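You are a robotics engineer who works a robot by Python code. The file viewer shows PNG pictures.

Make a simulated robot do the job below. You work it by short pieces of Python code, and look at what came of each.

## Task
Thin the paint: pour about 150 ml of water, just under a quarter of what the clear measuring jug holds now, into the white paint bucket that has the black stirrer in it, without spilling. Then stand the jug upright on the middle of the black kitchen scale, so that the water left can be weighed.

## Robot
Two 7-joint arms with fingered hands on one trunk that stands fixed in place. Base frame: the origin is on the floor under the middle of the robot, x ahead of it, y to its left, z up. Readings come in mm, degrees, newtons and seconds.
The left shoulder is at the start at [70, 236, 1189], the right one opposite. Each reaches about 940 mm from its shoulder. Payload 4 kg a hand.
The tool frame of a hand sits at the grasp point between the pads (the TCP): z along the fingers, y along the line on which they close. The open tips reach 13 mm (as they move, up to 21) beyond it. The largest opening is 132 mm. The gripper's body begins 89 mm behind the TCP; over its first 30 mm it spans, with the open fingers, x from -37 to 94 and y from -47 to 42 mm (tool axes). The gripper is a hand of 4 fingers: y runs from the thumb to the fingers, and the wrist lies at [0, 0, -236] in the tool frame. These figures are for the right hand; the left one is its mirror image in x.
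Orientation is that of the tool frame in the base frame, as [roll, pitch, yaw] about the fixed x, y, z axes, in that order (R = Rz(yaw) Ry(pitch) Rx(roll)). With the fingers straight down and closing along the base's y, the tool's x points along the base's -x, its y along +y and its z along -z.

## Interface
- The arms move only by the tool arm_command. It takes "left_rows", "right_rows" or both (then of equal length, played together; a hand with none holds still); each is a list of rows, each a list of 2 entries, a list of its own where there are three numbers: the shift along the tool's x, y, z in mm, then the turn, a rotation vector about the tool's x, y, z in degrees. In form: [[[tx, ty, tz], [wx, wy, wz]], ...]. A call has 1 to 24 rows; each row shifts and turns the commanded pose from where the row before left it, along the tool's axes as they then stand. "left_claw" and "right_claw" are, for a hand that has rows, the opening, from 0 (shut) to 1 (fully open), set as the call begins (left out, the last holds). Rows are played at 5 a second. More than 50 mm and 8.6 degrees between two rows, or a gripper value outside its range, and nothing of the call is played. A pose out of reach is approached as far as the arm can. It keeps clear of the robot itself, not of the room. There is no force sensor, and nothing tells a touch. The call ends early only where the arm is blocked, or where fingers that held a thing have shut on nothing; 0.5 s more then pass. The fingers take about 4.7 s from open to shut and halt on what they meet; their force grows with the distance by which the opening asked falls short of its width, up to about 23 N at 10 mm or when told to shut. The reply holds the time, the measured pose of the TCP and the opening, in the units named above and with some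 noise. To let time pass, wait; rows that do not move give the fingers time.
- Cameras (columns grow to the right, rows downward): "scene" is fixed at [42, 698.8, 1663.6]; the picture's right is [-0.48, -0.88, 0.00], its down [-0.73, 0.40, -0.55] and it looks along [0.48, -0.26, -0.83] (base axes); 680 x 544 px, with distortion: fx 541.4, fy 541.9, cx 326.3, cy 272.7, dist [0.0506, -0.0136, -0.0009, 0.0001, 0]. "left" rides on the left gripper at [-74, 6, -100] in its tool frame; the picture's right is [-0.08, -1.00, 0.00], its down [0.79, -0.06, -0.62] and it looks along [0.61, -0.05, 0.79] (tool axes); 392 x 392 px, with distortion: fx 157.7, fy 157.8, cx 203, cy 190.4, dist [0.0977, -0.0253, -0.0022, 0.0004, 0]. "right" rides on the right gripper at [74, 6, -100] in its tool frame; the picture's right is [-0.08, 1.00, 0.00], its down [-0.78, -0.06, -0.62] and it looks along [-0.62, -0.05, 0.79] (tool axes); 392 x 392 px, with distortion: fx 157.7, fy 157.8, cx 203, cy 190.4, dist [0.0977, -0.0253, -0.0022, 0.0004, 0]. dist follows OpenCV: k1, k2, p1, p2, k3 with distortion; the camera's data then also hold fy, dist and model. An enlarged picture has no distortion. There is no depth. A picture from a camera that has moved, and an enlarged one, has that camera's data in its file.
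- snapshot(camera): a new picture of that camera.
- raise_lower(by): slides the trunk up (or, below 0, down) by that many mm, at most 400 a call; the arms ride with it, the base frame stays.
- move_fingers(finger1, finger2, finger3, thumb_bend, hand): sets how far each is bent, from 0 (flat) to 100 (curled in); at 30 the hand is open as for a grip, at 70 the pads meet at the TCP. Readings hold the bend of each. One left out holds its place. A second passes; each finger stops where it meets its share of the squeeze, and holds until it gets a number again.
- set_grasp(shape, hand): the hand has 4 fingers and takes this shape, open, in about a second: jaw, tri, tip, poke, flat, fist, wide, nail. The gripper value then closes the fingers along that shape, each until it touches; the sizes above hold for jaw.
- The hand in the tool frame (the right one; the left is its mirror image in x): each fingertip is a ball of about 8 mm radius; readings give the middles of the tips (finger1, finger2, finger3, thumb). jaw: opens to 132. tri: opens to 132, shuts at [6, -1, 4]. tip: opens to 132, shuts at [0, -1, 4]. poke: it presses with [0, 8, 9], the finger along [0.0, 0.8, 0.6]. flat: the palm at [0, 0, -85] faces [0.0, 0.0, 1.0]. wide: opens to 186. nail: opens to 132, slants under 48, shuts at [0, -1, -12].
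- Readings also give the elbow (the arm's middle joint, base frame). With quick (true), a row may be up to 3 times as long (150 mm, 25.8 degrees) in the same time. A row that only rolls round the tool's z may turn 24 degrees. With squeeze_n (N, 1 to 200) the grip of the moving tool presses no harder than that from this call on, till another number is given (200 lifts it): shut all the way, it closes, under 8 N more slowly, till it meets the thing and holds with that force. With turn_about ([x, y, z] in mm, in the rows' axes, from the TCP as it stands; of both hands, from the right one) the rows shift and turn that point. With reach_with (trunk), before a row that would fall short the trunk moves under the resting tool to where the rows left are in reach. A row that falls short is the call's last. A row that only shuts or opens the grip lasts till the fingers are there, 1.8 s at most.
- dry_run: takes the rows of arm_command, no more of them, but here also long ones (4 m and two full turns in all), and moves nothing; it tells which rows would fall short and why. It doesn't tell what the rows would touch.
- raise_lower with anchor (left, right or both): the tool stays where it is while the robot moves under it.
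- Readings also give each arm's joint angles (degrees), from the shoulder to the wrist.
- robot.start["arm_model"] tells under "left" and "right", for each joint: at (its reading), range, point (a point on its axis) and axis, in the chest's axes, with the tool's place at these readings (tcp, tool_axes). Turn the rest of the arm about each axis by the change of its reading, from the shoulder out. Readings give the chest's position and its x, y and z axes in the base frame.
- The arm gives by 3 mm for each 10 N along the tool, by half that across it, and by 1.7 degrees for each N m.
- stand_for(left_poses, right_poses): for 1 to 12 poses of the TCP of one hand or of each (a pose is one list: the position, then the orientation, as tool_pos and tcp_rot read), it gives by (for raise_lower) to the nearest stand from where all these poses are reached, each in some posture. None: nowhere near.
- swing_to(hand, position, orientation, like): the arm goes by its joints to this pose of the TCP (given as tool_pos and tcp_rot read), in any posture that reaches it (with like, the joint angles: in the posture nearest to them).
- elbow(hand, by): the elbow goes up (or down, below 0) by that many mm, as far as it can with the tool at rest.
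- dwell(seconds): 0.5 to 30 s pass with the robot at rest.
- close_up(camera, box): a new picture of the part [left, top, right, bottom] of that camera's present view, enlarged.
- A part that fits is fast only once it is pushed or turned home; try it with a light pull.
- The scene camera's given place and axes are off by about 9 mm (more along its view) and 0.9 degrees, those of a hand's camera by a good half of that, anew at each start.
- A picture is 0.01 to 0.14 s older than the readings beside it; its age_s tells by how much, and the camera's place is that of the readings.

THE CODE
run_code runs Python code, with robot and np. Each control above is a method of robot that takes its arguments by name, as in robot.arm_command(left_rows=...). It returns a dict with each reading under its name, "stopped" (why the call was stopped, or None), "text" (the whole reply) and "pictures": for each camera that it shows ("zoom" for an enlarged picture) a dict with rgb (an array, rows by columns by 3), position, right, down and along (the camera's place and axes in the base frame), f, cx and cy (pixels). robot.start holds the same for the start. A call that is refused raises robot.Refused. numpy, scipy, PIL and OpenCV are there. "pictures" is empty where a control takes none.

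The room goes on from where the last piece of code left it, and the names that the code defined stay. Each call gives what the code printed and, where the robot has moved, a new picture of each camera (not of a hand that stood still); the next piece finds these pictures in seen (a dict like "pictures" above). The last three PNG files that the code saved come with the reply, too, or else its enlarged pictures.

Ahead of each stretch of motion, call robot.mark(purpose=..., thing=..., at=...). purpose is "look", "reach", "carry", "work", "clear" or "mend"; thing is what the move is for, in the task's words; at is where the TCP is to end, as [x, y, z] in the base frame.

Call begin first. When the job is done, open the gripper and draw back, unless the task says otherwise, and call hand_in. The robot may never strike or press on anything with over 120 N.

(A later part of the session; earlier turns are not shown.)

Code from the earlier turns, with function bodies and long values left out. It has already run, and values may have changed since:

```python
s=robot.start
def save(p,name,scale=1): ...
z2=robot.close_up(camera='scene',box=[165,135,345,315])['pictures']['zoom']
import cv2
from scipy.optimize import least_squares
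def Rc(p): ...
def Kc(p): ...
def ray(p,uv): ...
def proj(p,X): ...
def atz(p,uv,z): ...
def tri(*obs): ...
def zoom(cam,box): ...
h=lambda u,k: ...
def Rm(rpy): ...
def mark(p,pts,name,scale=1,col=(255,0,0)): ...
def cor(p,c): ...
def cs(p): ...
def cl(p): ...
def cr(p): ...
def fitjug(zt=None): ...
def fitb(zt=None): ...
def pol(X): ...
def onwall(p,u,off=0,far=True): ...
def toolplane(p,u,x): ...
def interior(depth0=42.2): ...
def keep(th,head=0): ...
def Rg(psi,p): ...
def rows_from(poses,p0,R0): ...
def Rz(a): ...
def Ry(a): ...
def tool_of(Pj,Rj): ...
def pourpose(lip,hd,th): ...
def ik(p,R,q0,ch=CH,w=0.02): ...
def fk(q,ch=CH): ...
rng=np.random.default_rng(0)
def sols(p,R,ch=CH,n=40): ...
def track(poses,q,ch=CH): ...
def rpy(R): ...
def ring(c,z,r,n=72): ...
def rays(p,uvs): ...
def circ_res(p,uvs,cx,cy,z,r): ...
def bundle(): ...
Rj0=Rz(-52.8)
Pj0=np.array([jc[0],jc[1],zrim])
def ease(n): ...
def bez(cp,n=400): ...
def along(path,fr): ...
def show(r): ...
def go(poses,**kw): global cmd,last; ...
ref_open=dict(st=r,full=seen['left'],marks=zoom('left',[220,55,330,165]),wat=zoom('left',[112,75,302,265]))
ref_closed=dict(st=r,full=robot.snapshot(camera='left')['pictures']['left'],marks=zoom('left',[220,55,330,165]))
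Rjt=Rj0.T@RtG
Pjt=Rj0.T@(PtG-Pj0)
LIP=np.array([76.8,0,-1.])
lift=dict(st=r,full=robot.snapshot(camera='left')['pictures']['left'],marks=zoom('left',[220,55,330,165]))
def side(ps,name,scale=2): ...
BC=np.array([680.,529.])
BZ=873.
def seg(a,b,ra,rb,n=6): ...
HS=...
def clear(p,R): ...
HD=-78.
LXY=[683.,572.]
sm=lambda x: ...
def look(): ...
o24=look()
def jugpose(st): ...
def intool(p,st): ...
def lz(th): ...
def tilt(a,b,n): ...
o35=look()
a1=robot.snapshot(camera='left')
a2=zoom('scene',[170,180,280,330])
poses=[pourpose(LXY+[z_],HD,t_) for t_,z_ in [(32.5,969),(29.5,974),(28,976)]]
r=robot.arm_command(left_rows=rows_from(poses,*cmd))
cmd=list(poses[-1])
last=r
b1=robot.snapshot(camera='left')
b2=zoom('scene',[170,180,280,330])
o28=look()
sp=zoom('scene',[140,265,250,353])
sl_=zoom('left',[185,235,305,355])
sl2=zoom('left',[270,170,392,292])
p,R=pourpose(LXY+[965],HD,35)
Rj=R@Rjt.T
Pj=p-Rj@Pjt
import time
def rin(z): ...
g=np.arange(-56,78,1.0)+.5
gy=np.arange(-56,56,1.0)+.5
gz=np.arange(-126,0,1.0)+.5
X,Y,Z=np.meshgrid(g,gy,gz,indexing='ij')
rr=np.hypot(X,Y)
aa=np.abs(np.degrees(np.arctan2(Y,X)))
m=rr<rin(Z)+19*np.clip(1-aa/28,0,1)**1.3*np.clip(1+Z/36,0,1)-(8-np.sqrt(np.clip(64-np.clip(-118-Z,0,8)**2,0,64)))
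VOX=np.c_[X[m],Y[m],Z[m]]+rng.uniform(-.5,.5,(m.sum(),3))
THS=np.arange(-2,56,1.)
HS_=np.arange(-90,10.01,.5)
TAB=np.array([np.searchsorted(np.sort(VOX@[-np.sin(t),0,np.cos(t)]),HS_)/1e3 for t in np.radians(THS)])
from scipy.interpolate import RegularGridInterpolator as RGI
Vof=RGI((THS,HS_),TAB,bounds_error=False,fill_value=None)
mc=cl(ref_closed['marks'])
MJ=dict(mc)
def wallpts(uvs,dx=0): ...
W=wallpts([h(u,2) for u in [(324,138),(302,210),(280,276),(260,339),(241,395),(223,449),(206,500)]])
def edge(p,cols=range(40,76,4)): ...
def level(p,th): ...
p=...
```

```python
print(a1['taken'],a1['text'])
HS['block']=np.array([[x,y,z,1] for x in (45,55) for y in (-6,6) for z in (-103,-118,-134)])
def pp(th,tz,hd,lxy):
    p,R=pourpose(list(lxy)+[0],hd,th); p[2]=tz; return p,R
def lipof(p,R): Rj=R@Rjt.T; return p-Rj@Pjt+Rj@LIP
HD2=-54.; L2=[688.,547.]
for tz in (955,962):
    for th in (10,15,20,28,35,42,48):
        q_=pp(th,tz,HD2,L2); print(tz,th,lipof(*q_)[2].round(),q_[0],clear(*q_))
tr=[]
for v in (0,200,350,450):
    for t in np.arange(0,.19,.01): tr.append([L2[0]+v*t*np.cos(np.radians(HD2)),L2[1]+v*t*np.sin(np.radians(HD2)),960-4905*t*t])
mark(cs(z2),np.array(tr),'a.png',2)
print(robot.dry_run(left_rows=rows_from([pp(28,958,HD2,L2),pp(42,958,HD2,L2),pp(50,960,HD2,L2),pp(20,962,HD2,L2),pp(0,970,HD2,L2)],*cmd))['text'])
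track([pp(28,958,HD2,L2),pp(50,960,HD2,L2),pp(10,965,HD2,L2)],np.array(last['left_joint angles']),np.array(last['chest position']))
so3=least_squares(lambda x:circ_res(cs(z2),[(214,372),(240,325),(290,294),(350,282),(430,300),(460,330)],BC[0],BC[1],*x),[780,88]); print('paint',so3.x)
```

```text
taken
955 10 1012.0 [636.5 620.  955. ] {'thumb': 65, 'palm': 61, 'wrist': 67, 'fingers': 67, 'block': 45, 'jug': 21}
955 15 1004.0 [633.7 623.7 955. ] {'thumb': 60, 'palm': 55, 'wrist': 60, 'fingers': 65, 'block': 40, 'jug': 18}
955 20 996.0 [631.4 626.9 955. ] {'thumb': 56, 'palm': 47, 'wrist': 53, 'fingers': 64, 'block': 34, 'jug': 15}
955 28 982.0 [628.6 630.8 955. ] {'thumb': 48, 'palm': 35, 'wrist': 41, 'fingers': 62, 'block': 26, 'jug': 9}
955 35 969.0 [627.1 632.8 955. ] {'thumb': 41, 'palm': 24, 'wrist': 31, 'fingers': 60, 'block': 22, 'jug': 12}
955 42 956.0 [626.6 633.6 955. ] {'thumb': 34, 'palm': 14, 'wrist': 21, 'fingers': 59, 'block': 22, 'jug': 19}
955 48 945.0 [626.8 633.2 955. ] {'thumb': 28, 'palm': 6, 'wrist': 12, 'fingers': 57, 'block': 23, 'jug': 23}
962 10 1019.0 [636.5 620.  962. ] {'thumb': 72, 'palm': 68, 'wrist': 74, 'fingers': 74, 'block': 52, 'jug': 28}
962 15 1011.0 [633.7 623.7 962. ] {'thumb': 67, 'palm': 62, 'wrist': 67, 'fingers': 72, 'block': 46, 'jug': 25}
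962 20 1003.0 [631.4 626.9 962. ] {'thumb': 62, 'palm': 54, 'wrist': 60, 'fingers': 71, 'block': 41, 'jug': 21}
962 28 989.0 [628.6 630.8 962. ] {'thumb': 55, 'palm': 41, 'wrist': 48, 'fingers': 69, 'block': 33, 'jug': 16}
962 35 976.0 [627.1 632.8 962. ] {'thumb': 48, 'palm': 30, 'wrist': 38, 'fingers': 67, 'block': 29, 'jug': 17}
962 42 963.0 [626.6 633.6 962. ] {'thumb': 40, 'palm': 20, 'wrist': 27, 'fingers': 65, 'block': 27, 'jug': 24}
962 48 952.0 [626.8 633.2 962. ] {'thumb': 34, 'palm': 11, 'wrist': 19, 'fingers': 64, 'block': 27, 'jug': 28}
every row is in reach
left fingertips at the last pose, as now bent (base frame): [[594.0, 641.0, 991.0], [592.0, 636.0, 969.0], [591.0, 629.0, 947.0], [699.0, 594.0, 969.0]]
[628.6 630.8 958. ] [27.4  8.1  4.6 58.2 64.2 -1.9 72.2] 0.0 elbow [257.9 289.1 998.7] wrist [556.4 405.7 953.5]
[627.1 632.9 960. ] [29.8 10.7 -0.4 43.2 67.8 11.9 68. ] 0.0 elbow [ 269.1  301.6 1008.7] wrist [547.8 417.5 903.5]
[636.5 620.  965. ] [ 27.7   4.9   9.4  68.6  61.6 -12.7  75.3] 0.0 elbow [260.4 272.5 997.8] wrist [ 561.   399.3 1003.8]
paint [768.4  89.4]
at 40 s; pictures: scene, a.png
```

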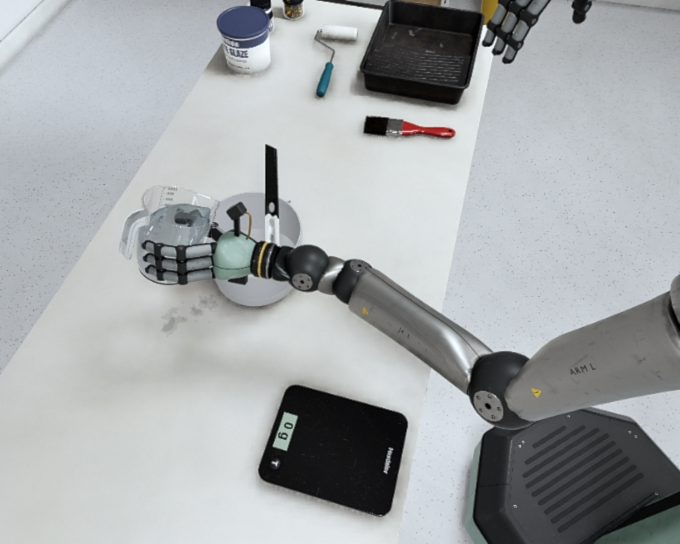

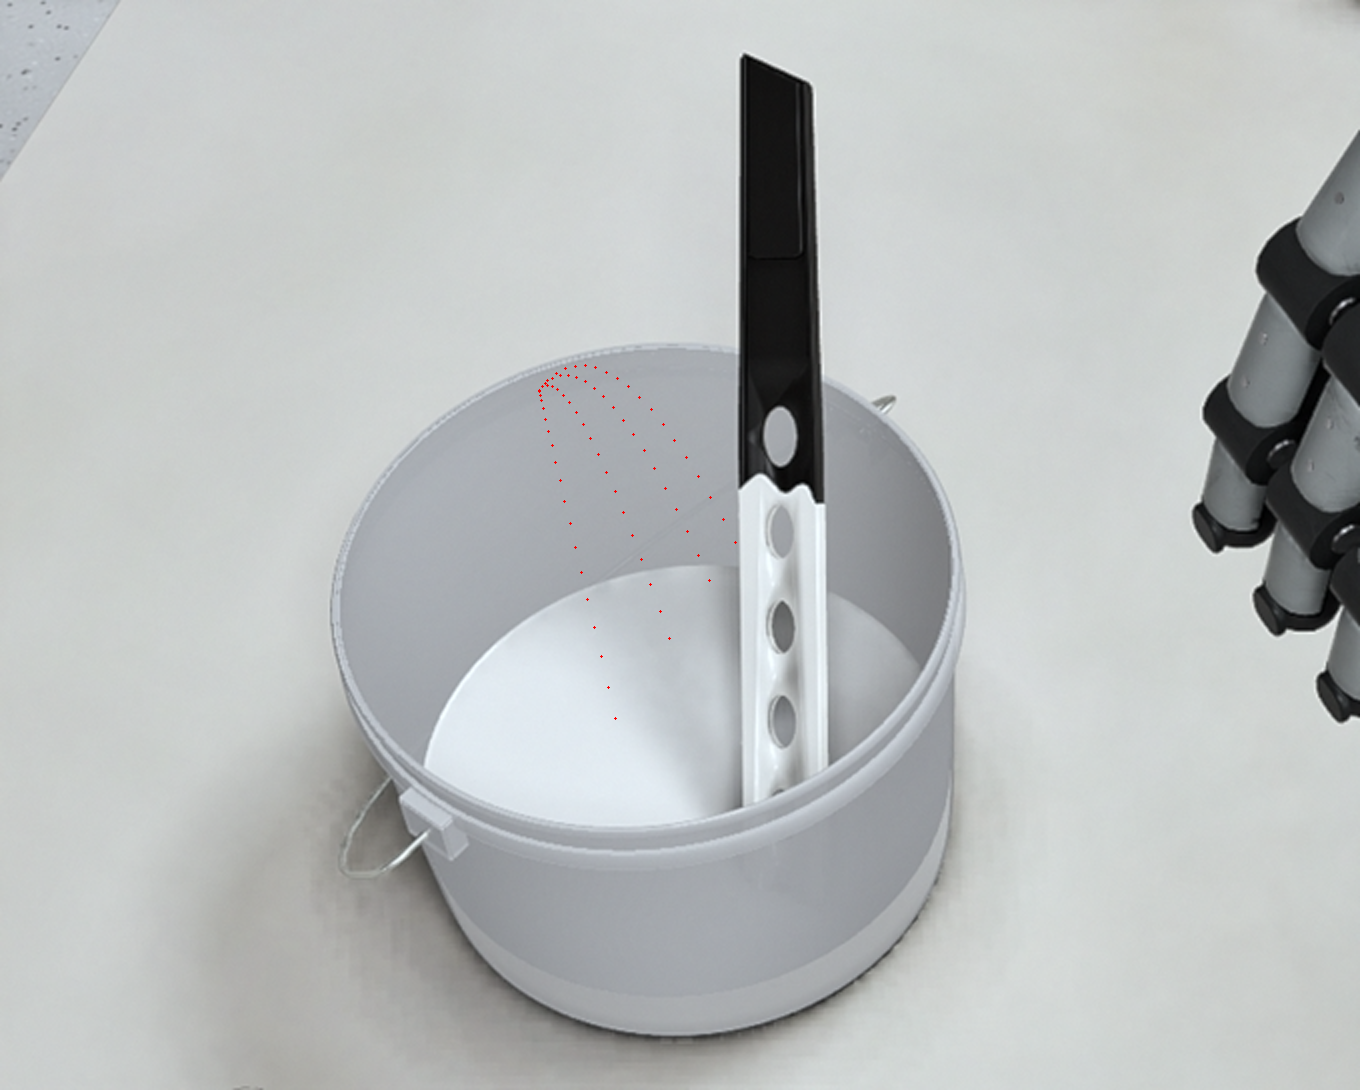

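```python
L2=[684.,549.]; HD2=-53.; TZ=962.
z0=cmd[0][2]
poses=[pp(28,z0+(TZ-z0)*sm(t/.5),HD+(HD2-HD)*f,np.array(LXY)+(np.array(L2)-LXY)*f) for f,t in zip(ease(10),np.linspace(0,1,11)[1:])]
cc=[min(clear(*q).values()) for q in poses]; print(cc); assert min(cc)>=12
robot.mark(purpose='mend',thing='bring the jug farther over the white paint bucket',at=[round(float(v)) for v in poses[-1][0]])
r=go(poses)
t0=time.time(); m_=zoom('left',[220,55,330,165]); print('wall',time.time()-t0,m_['age_s'],level(m_,28.6))
o28b=look(); print(level(o28b['marks'],28.6))
Pj,Rj=jugpose(r)
mark(cs(o28b['sc']),np.vstack([ring([0,0],0,57.9,36)@Rj.T+Pj,[Pj+Rj@LIP-[0,0,d] for d in range(0,200,10)],ring(BC,BZ,96,36)]),'a.png',2)
side([o28b['full'],o28b['marks']],'b.png')
```

```text
[25, 26, 26, 24, 22, 20, 18, 17, 16, 16]
{'stopped': None, 'time_s': 41.8, 'left_tool_pos': [623.3, 631.1, 960.7], 'left_tcp_rot': [87.6, 66.6, 161.0], 'left_finger_gap': 96.9, 'left_bend': [40.0, 40.0, 41.0, 41.0], 'left_fingertips': [[-23.0, 56.5, 5.1], [-0.1, 57.1, 5.9], [23.1, 54.9, 5.1], [-0.4, -58.7, 4.0]], 'left_joint angles': [26.6, 8.0, 4.9, 61.0, 65.1, -2.6, 70.4], 'left_elbow': [251.2, 286.6, 994.1], 'chest position': [5.4, 2.6, 1288.9]}
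err [ 0.1 -0.6 -1.3] [-0.1  0.1 -0. ]
wall 4.528388500213623 0.043 (608.1540667301531, 0.8333361453938378)
(604.7604639932359, 0.7370597123141638)
at 43 s; pictures: scene, left, a.png, b.png
```

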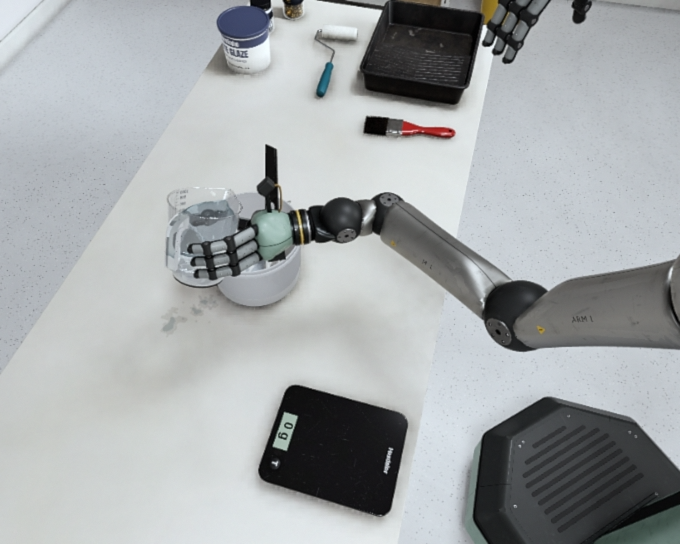

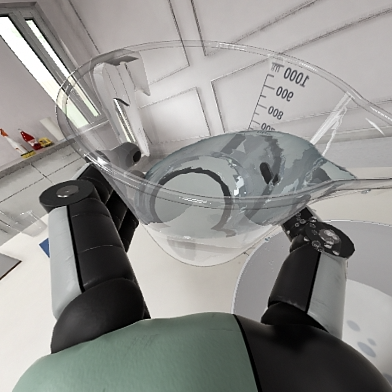

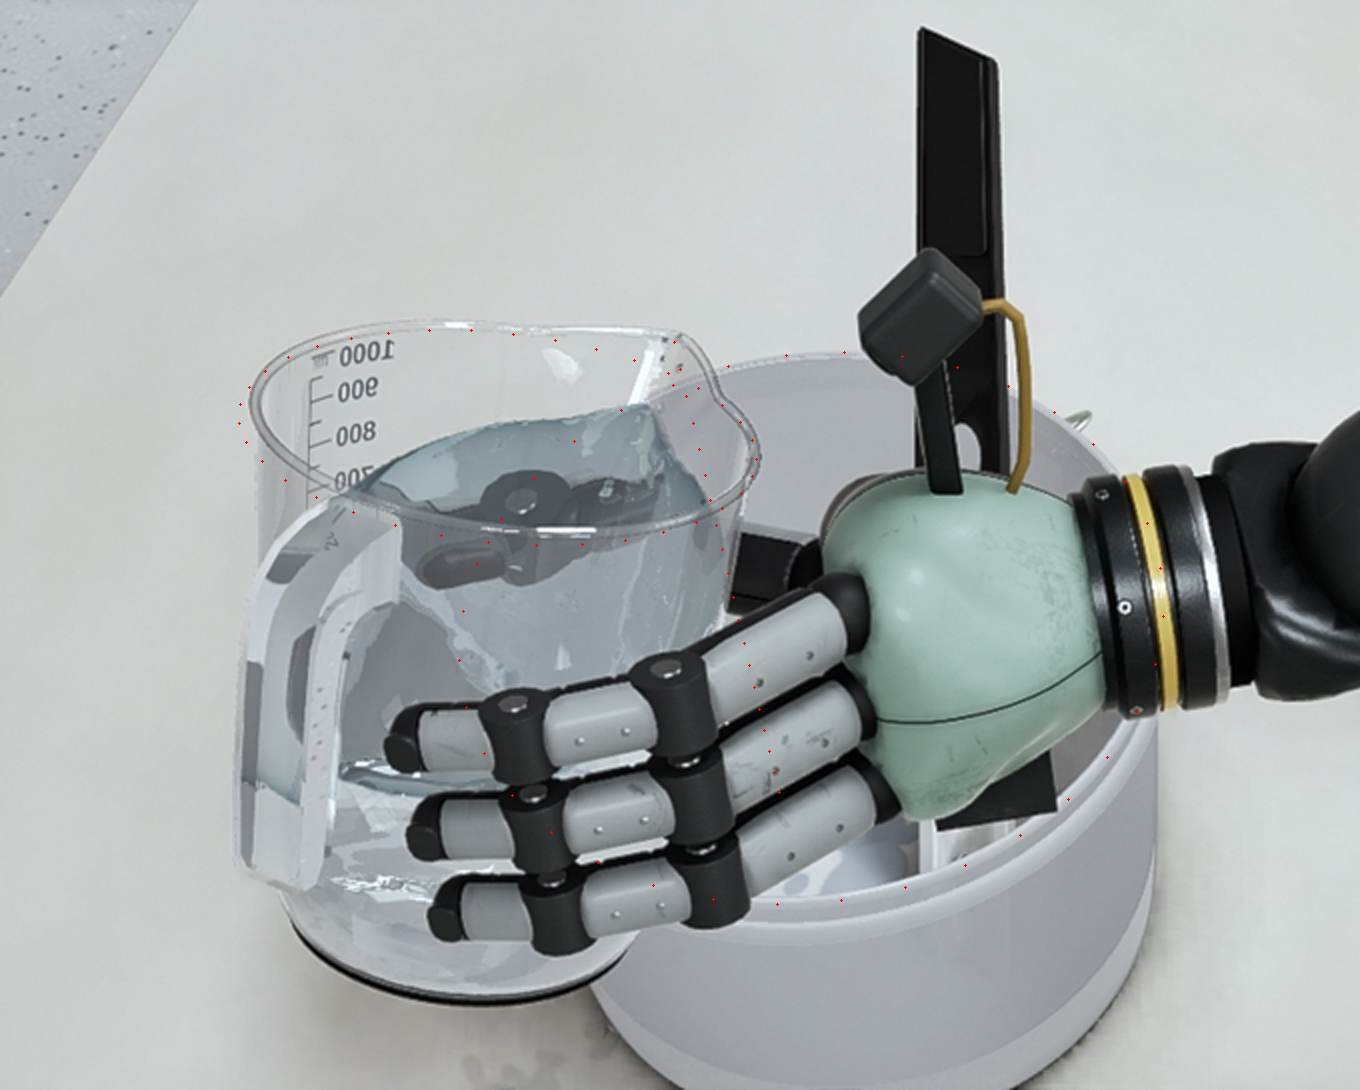

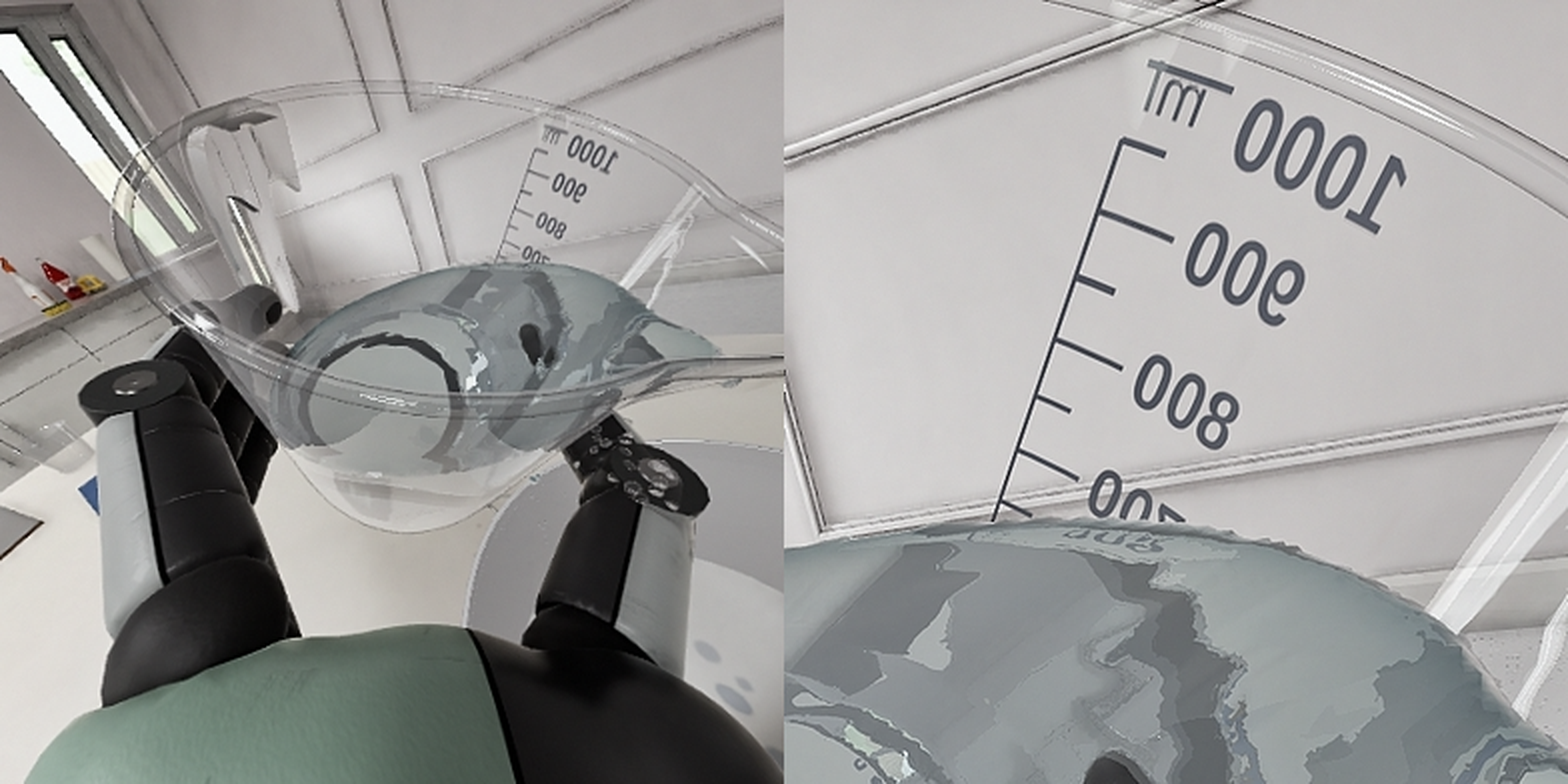

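```python
dat=[]
for th in np.arange(26,54,1.):
    t=np.radians(th); hl=np.array([75,0,-1])@[-np.sin(t),0,np.cos(t)]
    for V in np.arange(430,640,10.): dat.append((V,th,np.interp(V,TAB[int(th+2)],HS_)-hl))
dat=np.array(dat)
def feat(V,th): v=(V-540)/100;t=(th-40)/10; return [1+0*v+0*t,v+0*t,t+0*v,v*t,v*v+0*t,t*t+0*v]
co=np.linalg.lstsq(np.array(feat(dat[:,0],dat[:,1])).T,dat[:,2],rcond=None)[0]
def head(V,th): v=(V-540)/100;t=(th-40)/10; return co[0]+co[1]*v+co[2]*t+co[3]*v*t+co[4]*v*v+co[5]*t*t
def flow(V,th,h0,g):
    he=np.maximum(head(V,th)-h0,0); return g*.084*he**1.5*(.533*he/np.sin(np.radians(np.maximum(th,20)))+4)
print('fit',np.abs(head(dat[:,0],dat[:,1])-dat[:,2]).max(),head(626,35.5),head(606.5,35.5),head(471,48))
DT=.05;OFF=.6
def sim(V,t0,t1,kt,kth,h0,g):
    n=max(1,int(round((t1-t0)/DT))); dt=(t1-t0)/n
    for th in np.interp(t0+(np.arange(n)+.5)*dt-.25,kt,kth)+OFF: V=V-dt*flow(V,th,h0,g)
    return V
for h0 in (3,4,5,6): print(h0,626-sim(626.,0,9.4,np.arange(15)*.2,np.r_[24,24+11*ease(14)],h0,1))
VT=471.; RATE=1.9; THMAX=50.
def final_rows(th,T):
    tt=np.arange(1,25)*.2; top=min(THMAX,th+RATE*T); out=[]
    for t in tt:
        v=min(THMAX,th+RATE*t) if t<=T else top-40*(t-T)
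        out.append(v)
        if v<25: break
    return out+[out[-1]-6,out[-1]-9.5,out[-1]-11]
def pour(play,measure,log):
    rg=np.random.default_rng(1); h0=rg.normal(4,1.5,300); g=np.exp(rg.normal(0,.22,300)); V=606.5+rg.normal(0,2,300); lw=np.zeros(300)
    kt=[];kth=[];th=28.;tnow=None; rows=[33,39.5,42,43,43.8]
    for it in range(8):
        te=play(rows); n=len(rows)
        ts=te-.2*n-.36
        if tnow is None: tnow=ts
        kt+=list(ts+.2*np.arange(n+1)); kth+=[th]+list(rows); th=rows[-1]
        Vm,sd_=measure(th+OFF); tm=te+.05
        V=sim(V,tnow,tm,kt,kth,h0,g)+rg.normal(0,2.5,300); tnow=tm
        ok=sd_<9 and V.min()-25<Vm<min(615,V.max()+25)
        if ok: lw+=-.5*((V-Vm)/4.5)**2
        w=np.exp(lw-lw.max());w/=w.sum(); Ve,he,ge=float(w@V),float(w@h0),float(w@g)
        if ok: V=V+.5*(Vm-Ve); Ve+=.5*(Vm-Ve)
        Ts=np.arange(0,3.01,.1); Vv=np.full(len(Ts),Ve); top=np.minimum(THMAX,th+RATE*Ts)
        for t in np.arange(0,4,DT)+DT/2-.17-.25:
            Vv=Vv-DT*flow(Vv,OFF+np.where(t<=Ts,min(THMAX,th+RATE*max(t,0)),np.maximum(top-40*(t-Ts),20)),he,ge)
        T=float(np.interp(-VT,-Vv,Ts)); log.append((te,th,round(Vm,1),round(sd_,1),ok,round(Ve,1),round(he,1),round(ge,2),'Q',round(float(flow(Ve,th+OFF,he,ge)),1),'T',round(T,2)))
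        if T<1.1 or it==7: break
        n=int(np.clip((T-.95)/.2,1,4)); d=min(THMAX-th,RATE*(.2*n+.55)); rows=list(th+d*np.sqrt(np.arange(1,n+1)/n))
    rows=final_rows(th,T); log.append(np.round(rows,1)); return play(rows)
for h0t,gt in [(4,1),(2,1),(2,1.3),(5.5,.8),(4.5,.6),(0,1.2)]:
    S=dict(t=0.,V=606.5,kt=[-1],kth=[28.]); log=[]
    def play(rows):
        ts=S['t']+.17; S['kt']+=list(ts+.2*np.arange(len(rows)+1)); S['kth']+=[S['kth'][-1]]+list(rows); te=ts+.2*len(rows)+.36
        S['V']=sim(S['V'],S['t'],te+.05,S['kt'],S['kth'],h0t,gt); S['t']=te+.05; return te
    t0=time.time(); pour(play,lambda th:(S['V']+rng.normal(0,3),1),log); print(h0t,gt,'final',round(S['V'],1),round(time.time()-t0,3)); [print('   ',l) for l in log]
```

```text
fit 0.4789519241918825 6.9011338872612376 5.080986553055873 12.286926350410978
3 19.950481404464654
4 12.88139400132718
5 6.900473082809981
6 2.3957743968447858
4 1 final 474.3 0.008
    (1.5299999999999998, 43.8, np.float64(571.2), 1, np.True_, np.float64(571.6), 3.7, 1.07, 'Q', 43.8, 'T', 2.44)
    (2.9099999999999997, np.float64(46.364999999999995), np.float64(524.6), 1, np.True_, np.float64(523.7), 4.0, 1.01, 'Q', 36.9, 'T', 1.19)
    (3.6899999999999995, np.float64(47.78999999999999), np.float64(492.6), 1, np.True_, np.float64(493.5), 3.9, 1.04, 'Q', 36.3, 'T', 0.24)
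    [48.2 42.  34.  26.  18.  12.   8.5  7. ]
2 1 final 468.8 0.005
    (1.5299999999999998, 43.8, np.float64(567.0), 1, np.True_, np.float64(567.7), 3.3, 1.13, 'Q', 46.4, 'T', 2.25)
    (2.9099999999999997, np.float64(46.364999999999995), np.float64(504.3), 1, np.True_, np.float64(505.1), 3.0, 1.17, 'Q', 38.4, 'T', 0.59)
    [46.7 47.1 47.  39.  31.  23.  17.  13.5 12. ]
2 1.3 final 466.5 0.005
    (1.5299999999999998, 43.8, np.float64(555.4), 1, np.True_, np.float64(557.0), 2.1, 1.2, 'Q', 52.9, 'T', 1.76)
    (2.9099999999999997, np.float64(46.364999999999995), np.float64(494.0), 1, np.True_, np.float64(494.2), 2.1, 1.2, 'Q', 39.7, 'T', 0.22)
    [46.7 39.6 31.6 23.6 17.6 14.1 12.6]
5.5 0.8 final 472.0 0.007
    (1.5299999999999998, 43.8, np.float64(586.9), 1, np.True_, np.float64(585.4), 4.9, 0.88, 'Q', 35.6, 'T', 3.0)
    (2.9099999999999997, np.float64(46.364999999999995), np.float64(539.5), 1, np.True_, np.float64(538.8), 4.8, 0.84, 'Q', 33.7, 'T', 1.76)
    (4.29, np.float64(48.92999999999999), np.float64(505.5), 1, np.True_, np.float64(502.8), 5.1, 0.79, 'Q', 34.9, 'T', 0.56)
    [49.3 49.7 48.3 40.3 32.3 24.3 18.3 14.8 13.3]
4.5 0.6 final 470.7 0.007
    (1.5299999999999998, 43.8, np.float64(591.8), 1, np.True_, np.float64(589.5), 5.5, 0.86, 'Q', 33.2, 'T', 3.0)
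    (2.9099999999999997, np.float64(46.364999999999995), np.float64(548.8), 1, np.True_, np.float64(548.8), 6.1, 0.87, 'Q', 31.9, 'T', 2.18)
    (4.29, np.float64(48.92999999999999), np.float64(509.4), 1, np.True_, np.float64(508.8), 6.3, 0.89, 'Q', 34.5, 'T', 0.8)
    [49.3 49.7 50.  49.8 41.8 33.8 25.8 17.8 11.8  8.3  6.8]
0 1.2 final 466.7 0.005
    (1.5299999999999998, 43.8, np.float64(547.0), 1, np.True_, np.float64(548.8), 1.3, 1.29, 'Q', 57.6, 'T', 1.43)
    (2.51, np.float64(45.605), np.float64(494.7), 1, np.True_, np.float64(495.7), 1.0, 1.28, 'Q', 42.8, 'T', 0.22)
    [46.  38.9 30.9 22.9 16.9 13.4 11.9]
at 43 s; pictures: none, as the robot has not moved
```

```python
shots=[]; log=[]; first=[True]
def play(ths):
    global cmd,last
    if first[0]: ths[:]=[33,39.5,41.3,42.3,43.2]; first[0]=False
    poses=[pp(t,TZ+max(0,t-45)*.8,HD2,L2) for t in ths]
    r=robot.arm_command(left_rows=rows_from(poses,*cmd)); cmd=list(poses[-1]); last=r; play.th=ths[-1]
    if r['stopped']: raise RuntimeError(r['text'])
    return r['time_s']
def measure(th):
    p=zoom('left',[220,55,330,165]); shots.append(p)
    try: return level(p,th)
    except Exception: return 0.,99.
robot.mark(purpose='work',thing='pour water from the jug into the white paint bucket',at=[round(float(v)) for v in pp(47,TZ,HD2,L2)[0]])
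play.th=28.
try: pour(play,measure,log)
except Exception as ex:
    print('ERR',ex)
    if play.th>30: play(list(np.arange(play.th-8,18,-8)))
for l in log: print(l)
show(last)
oE=look(); print(play.th,level(oE['marks'],play.th+.4))
side(shots+[oE['marks']],'a.png',1); save(zoom('scene',[130,160,350,350]),'b.png',2); side([oE['full'],zoom('right',[300,60,392,180])],'c.png')
```

```text
(44.2, 43.2, 543.9, 1.3, True, 547.8, 0.8, 1.25, 'Q', 51.3, 'T', 1.56)
(45.2, np.float64(45.385000000000005), 512.6, 4.0, np.True_, 508.7, 1.7, 1.39, 'Q', 47.2, 'T', 0.54)
[45.8 46.1 43.8 35.8 27.8 19.8 13.8 10.3  8.8]
{'stopped': None, 'time_s': 47.7, 'left_tool_pos': [632.1, 618.3, 963.3], 'left_tcp_rot': [143.4, 77.2, -145.4], 'left_finger_gap': 96.9, 'left_bend': [40.0, 40.0, 41.0, 41.0], 'left_fingertips': [[-23.0, 56.5, 5.1], [-0.1, 57.1, 5.9], [23.1, 54.9, 5.1], [-0.4, -58.7, 4.0]], 'left_joint angles': [27.4, 4.7, 9.5, 70.1, 62.8, -13.4, 75.4], 'left_elbow': [256.8, 270.7, 994.3], 'chest position': [5.2, 2.4, 1288.4]}
8.819215001426631 (487.9497541721083, 0.3408125477674817)
at 48 s; pictures: scene, left, a.png, b.png, c.png
```

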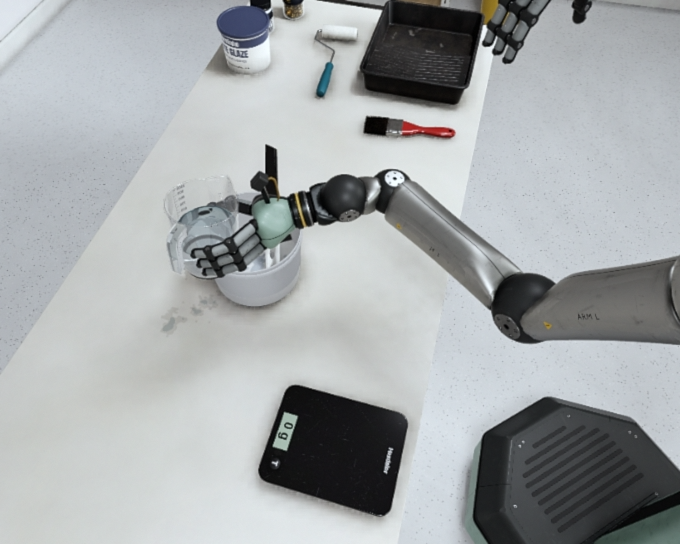

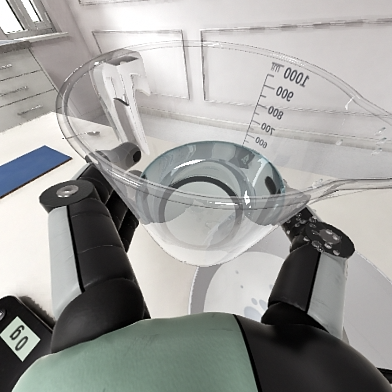

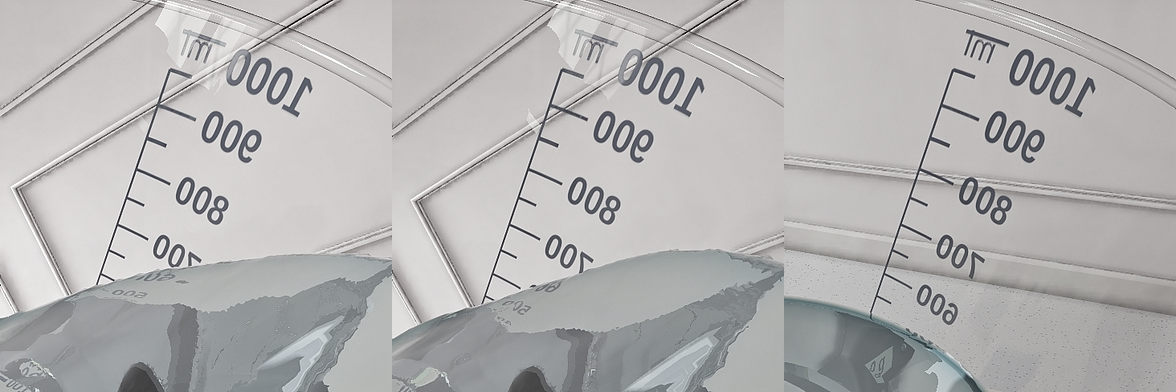

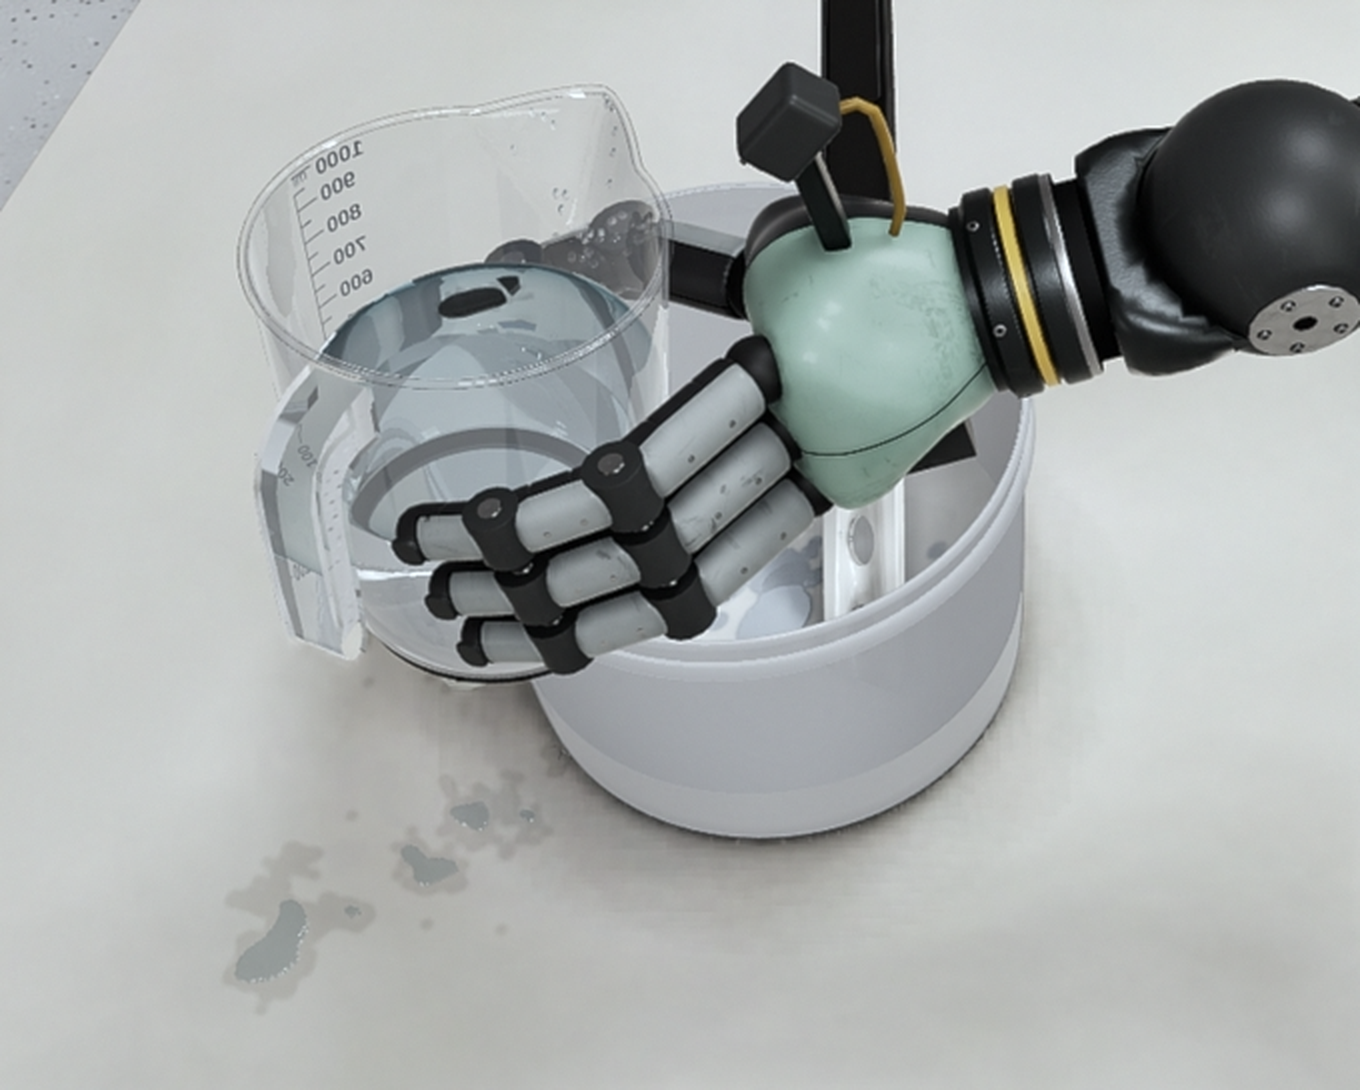

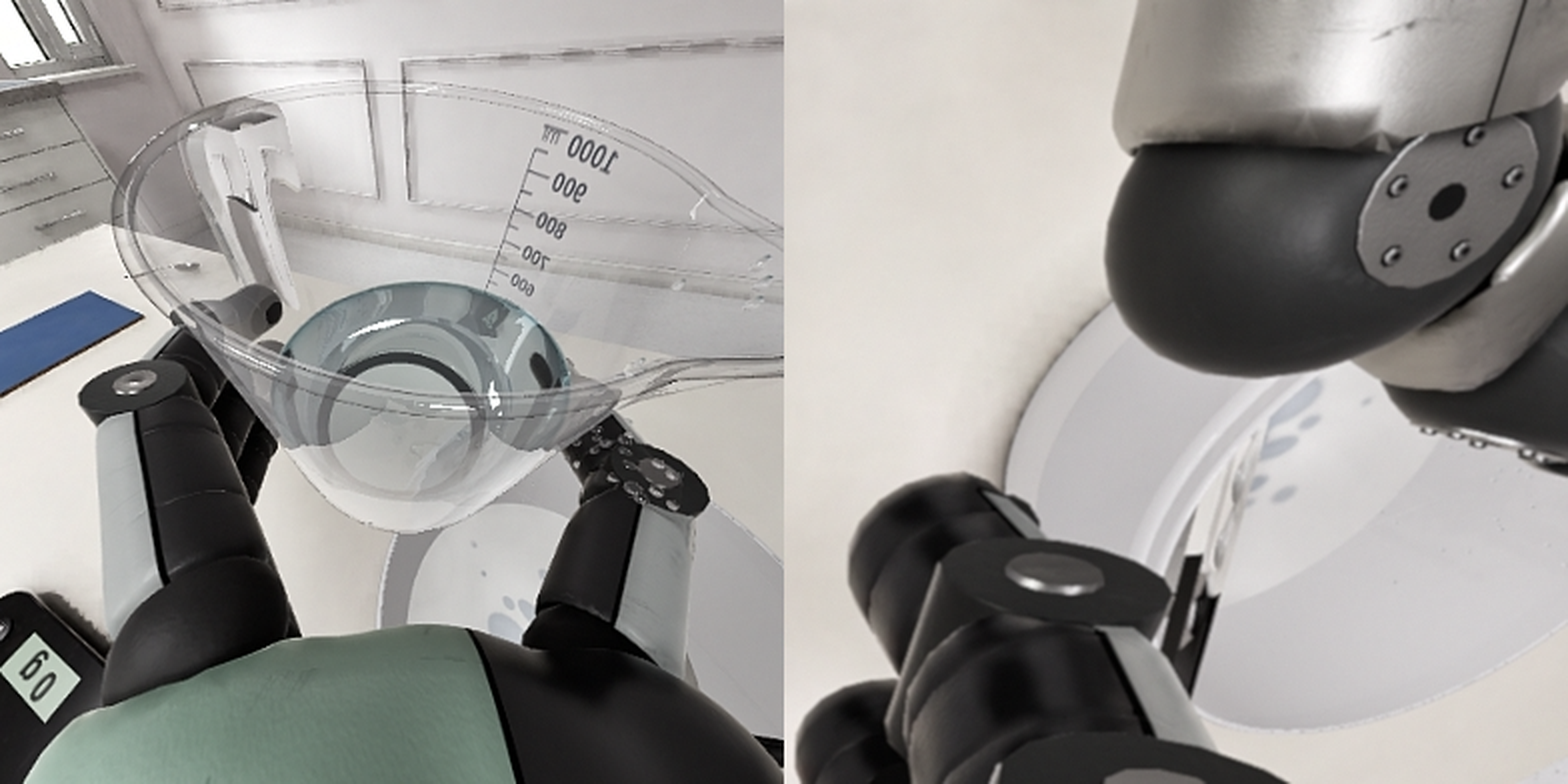

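```python
oF=look(); print(level(oF['marks'],play.th+.5))
wF=zoom('left',[112,75,302,265])
side([ref_open['wat'],wF],'a.png'); side([lift['marks'],oF['marks']],'b.png')
sF=zoom('scene',[150,168,270,288]); save(sF,'c.png',2)
```

```text
(488.07078517937714, 0.6829546841676113)
at 48 s; pictures: a.png, b.png, c.png
```

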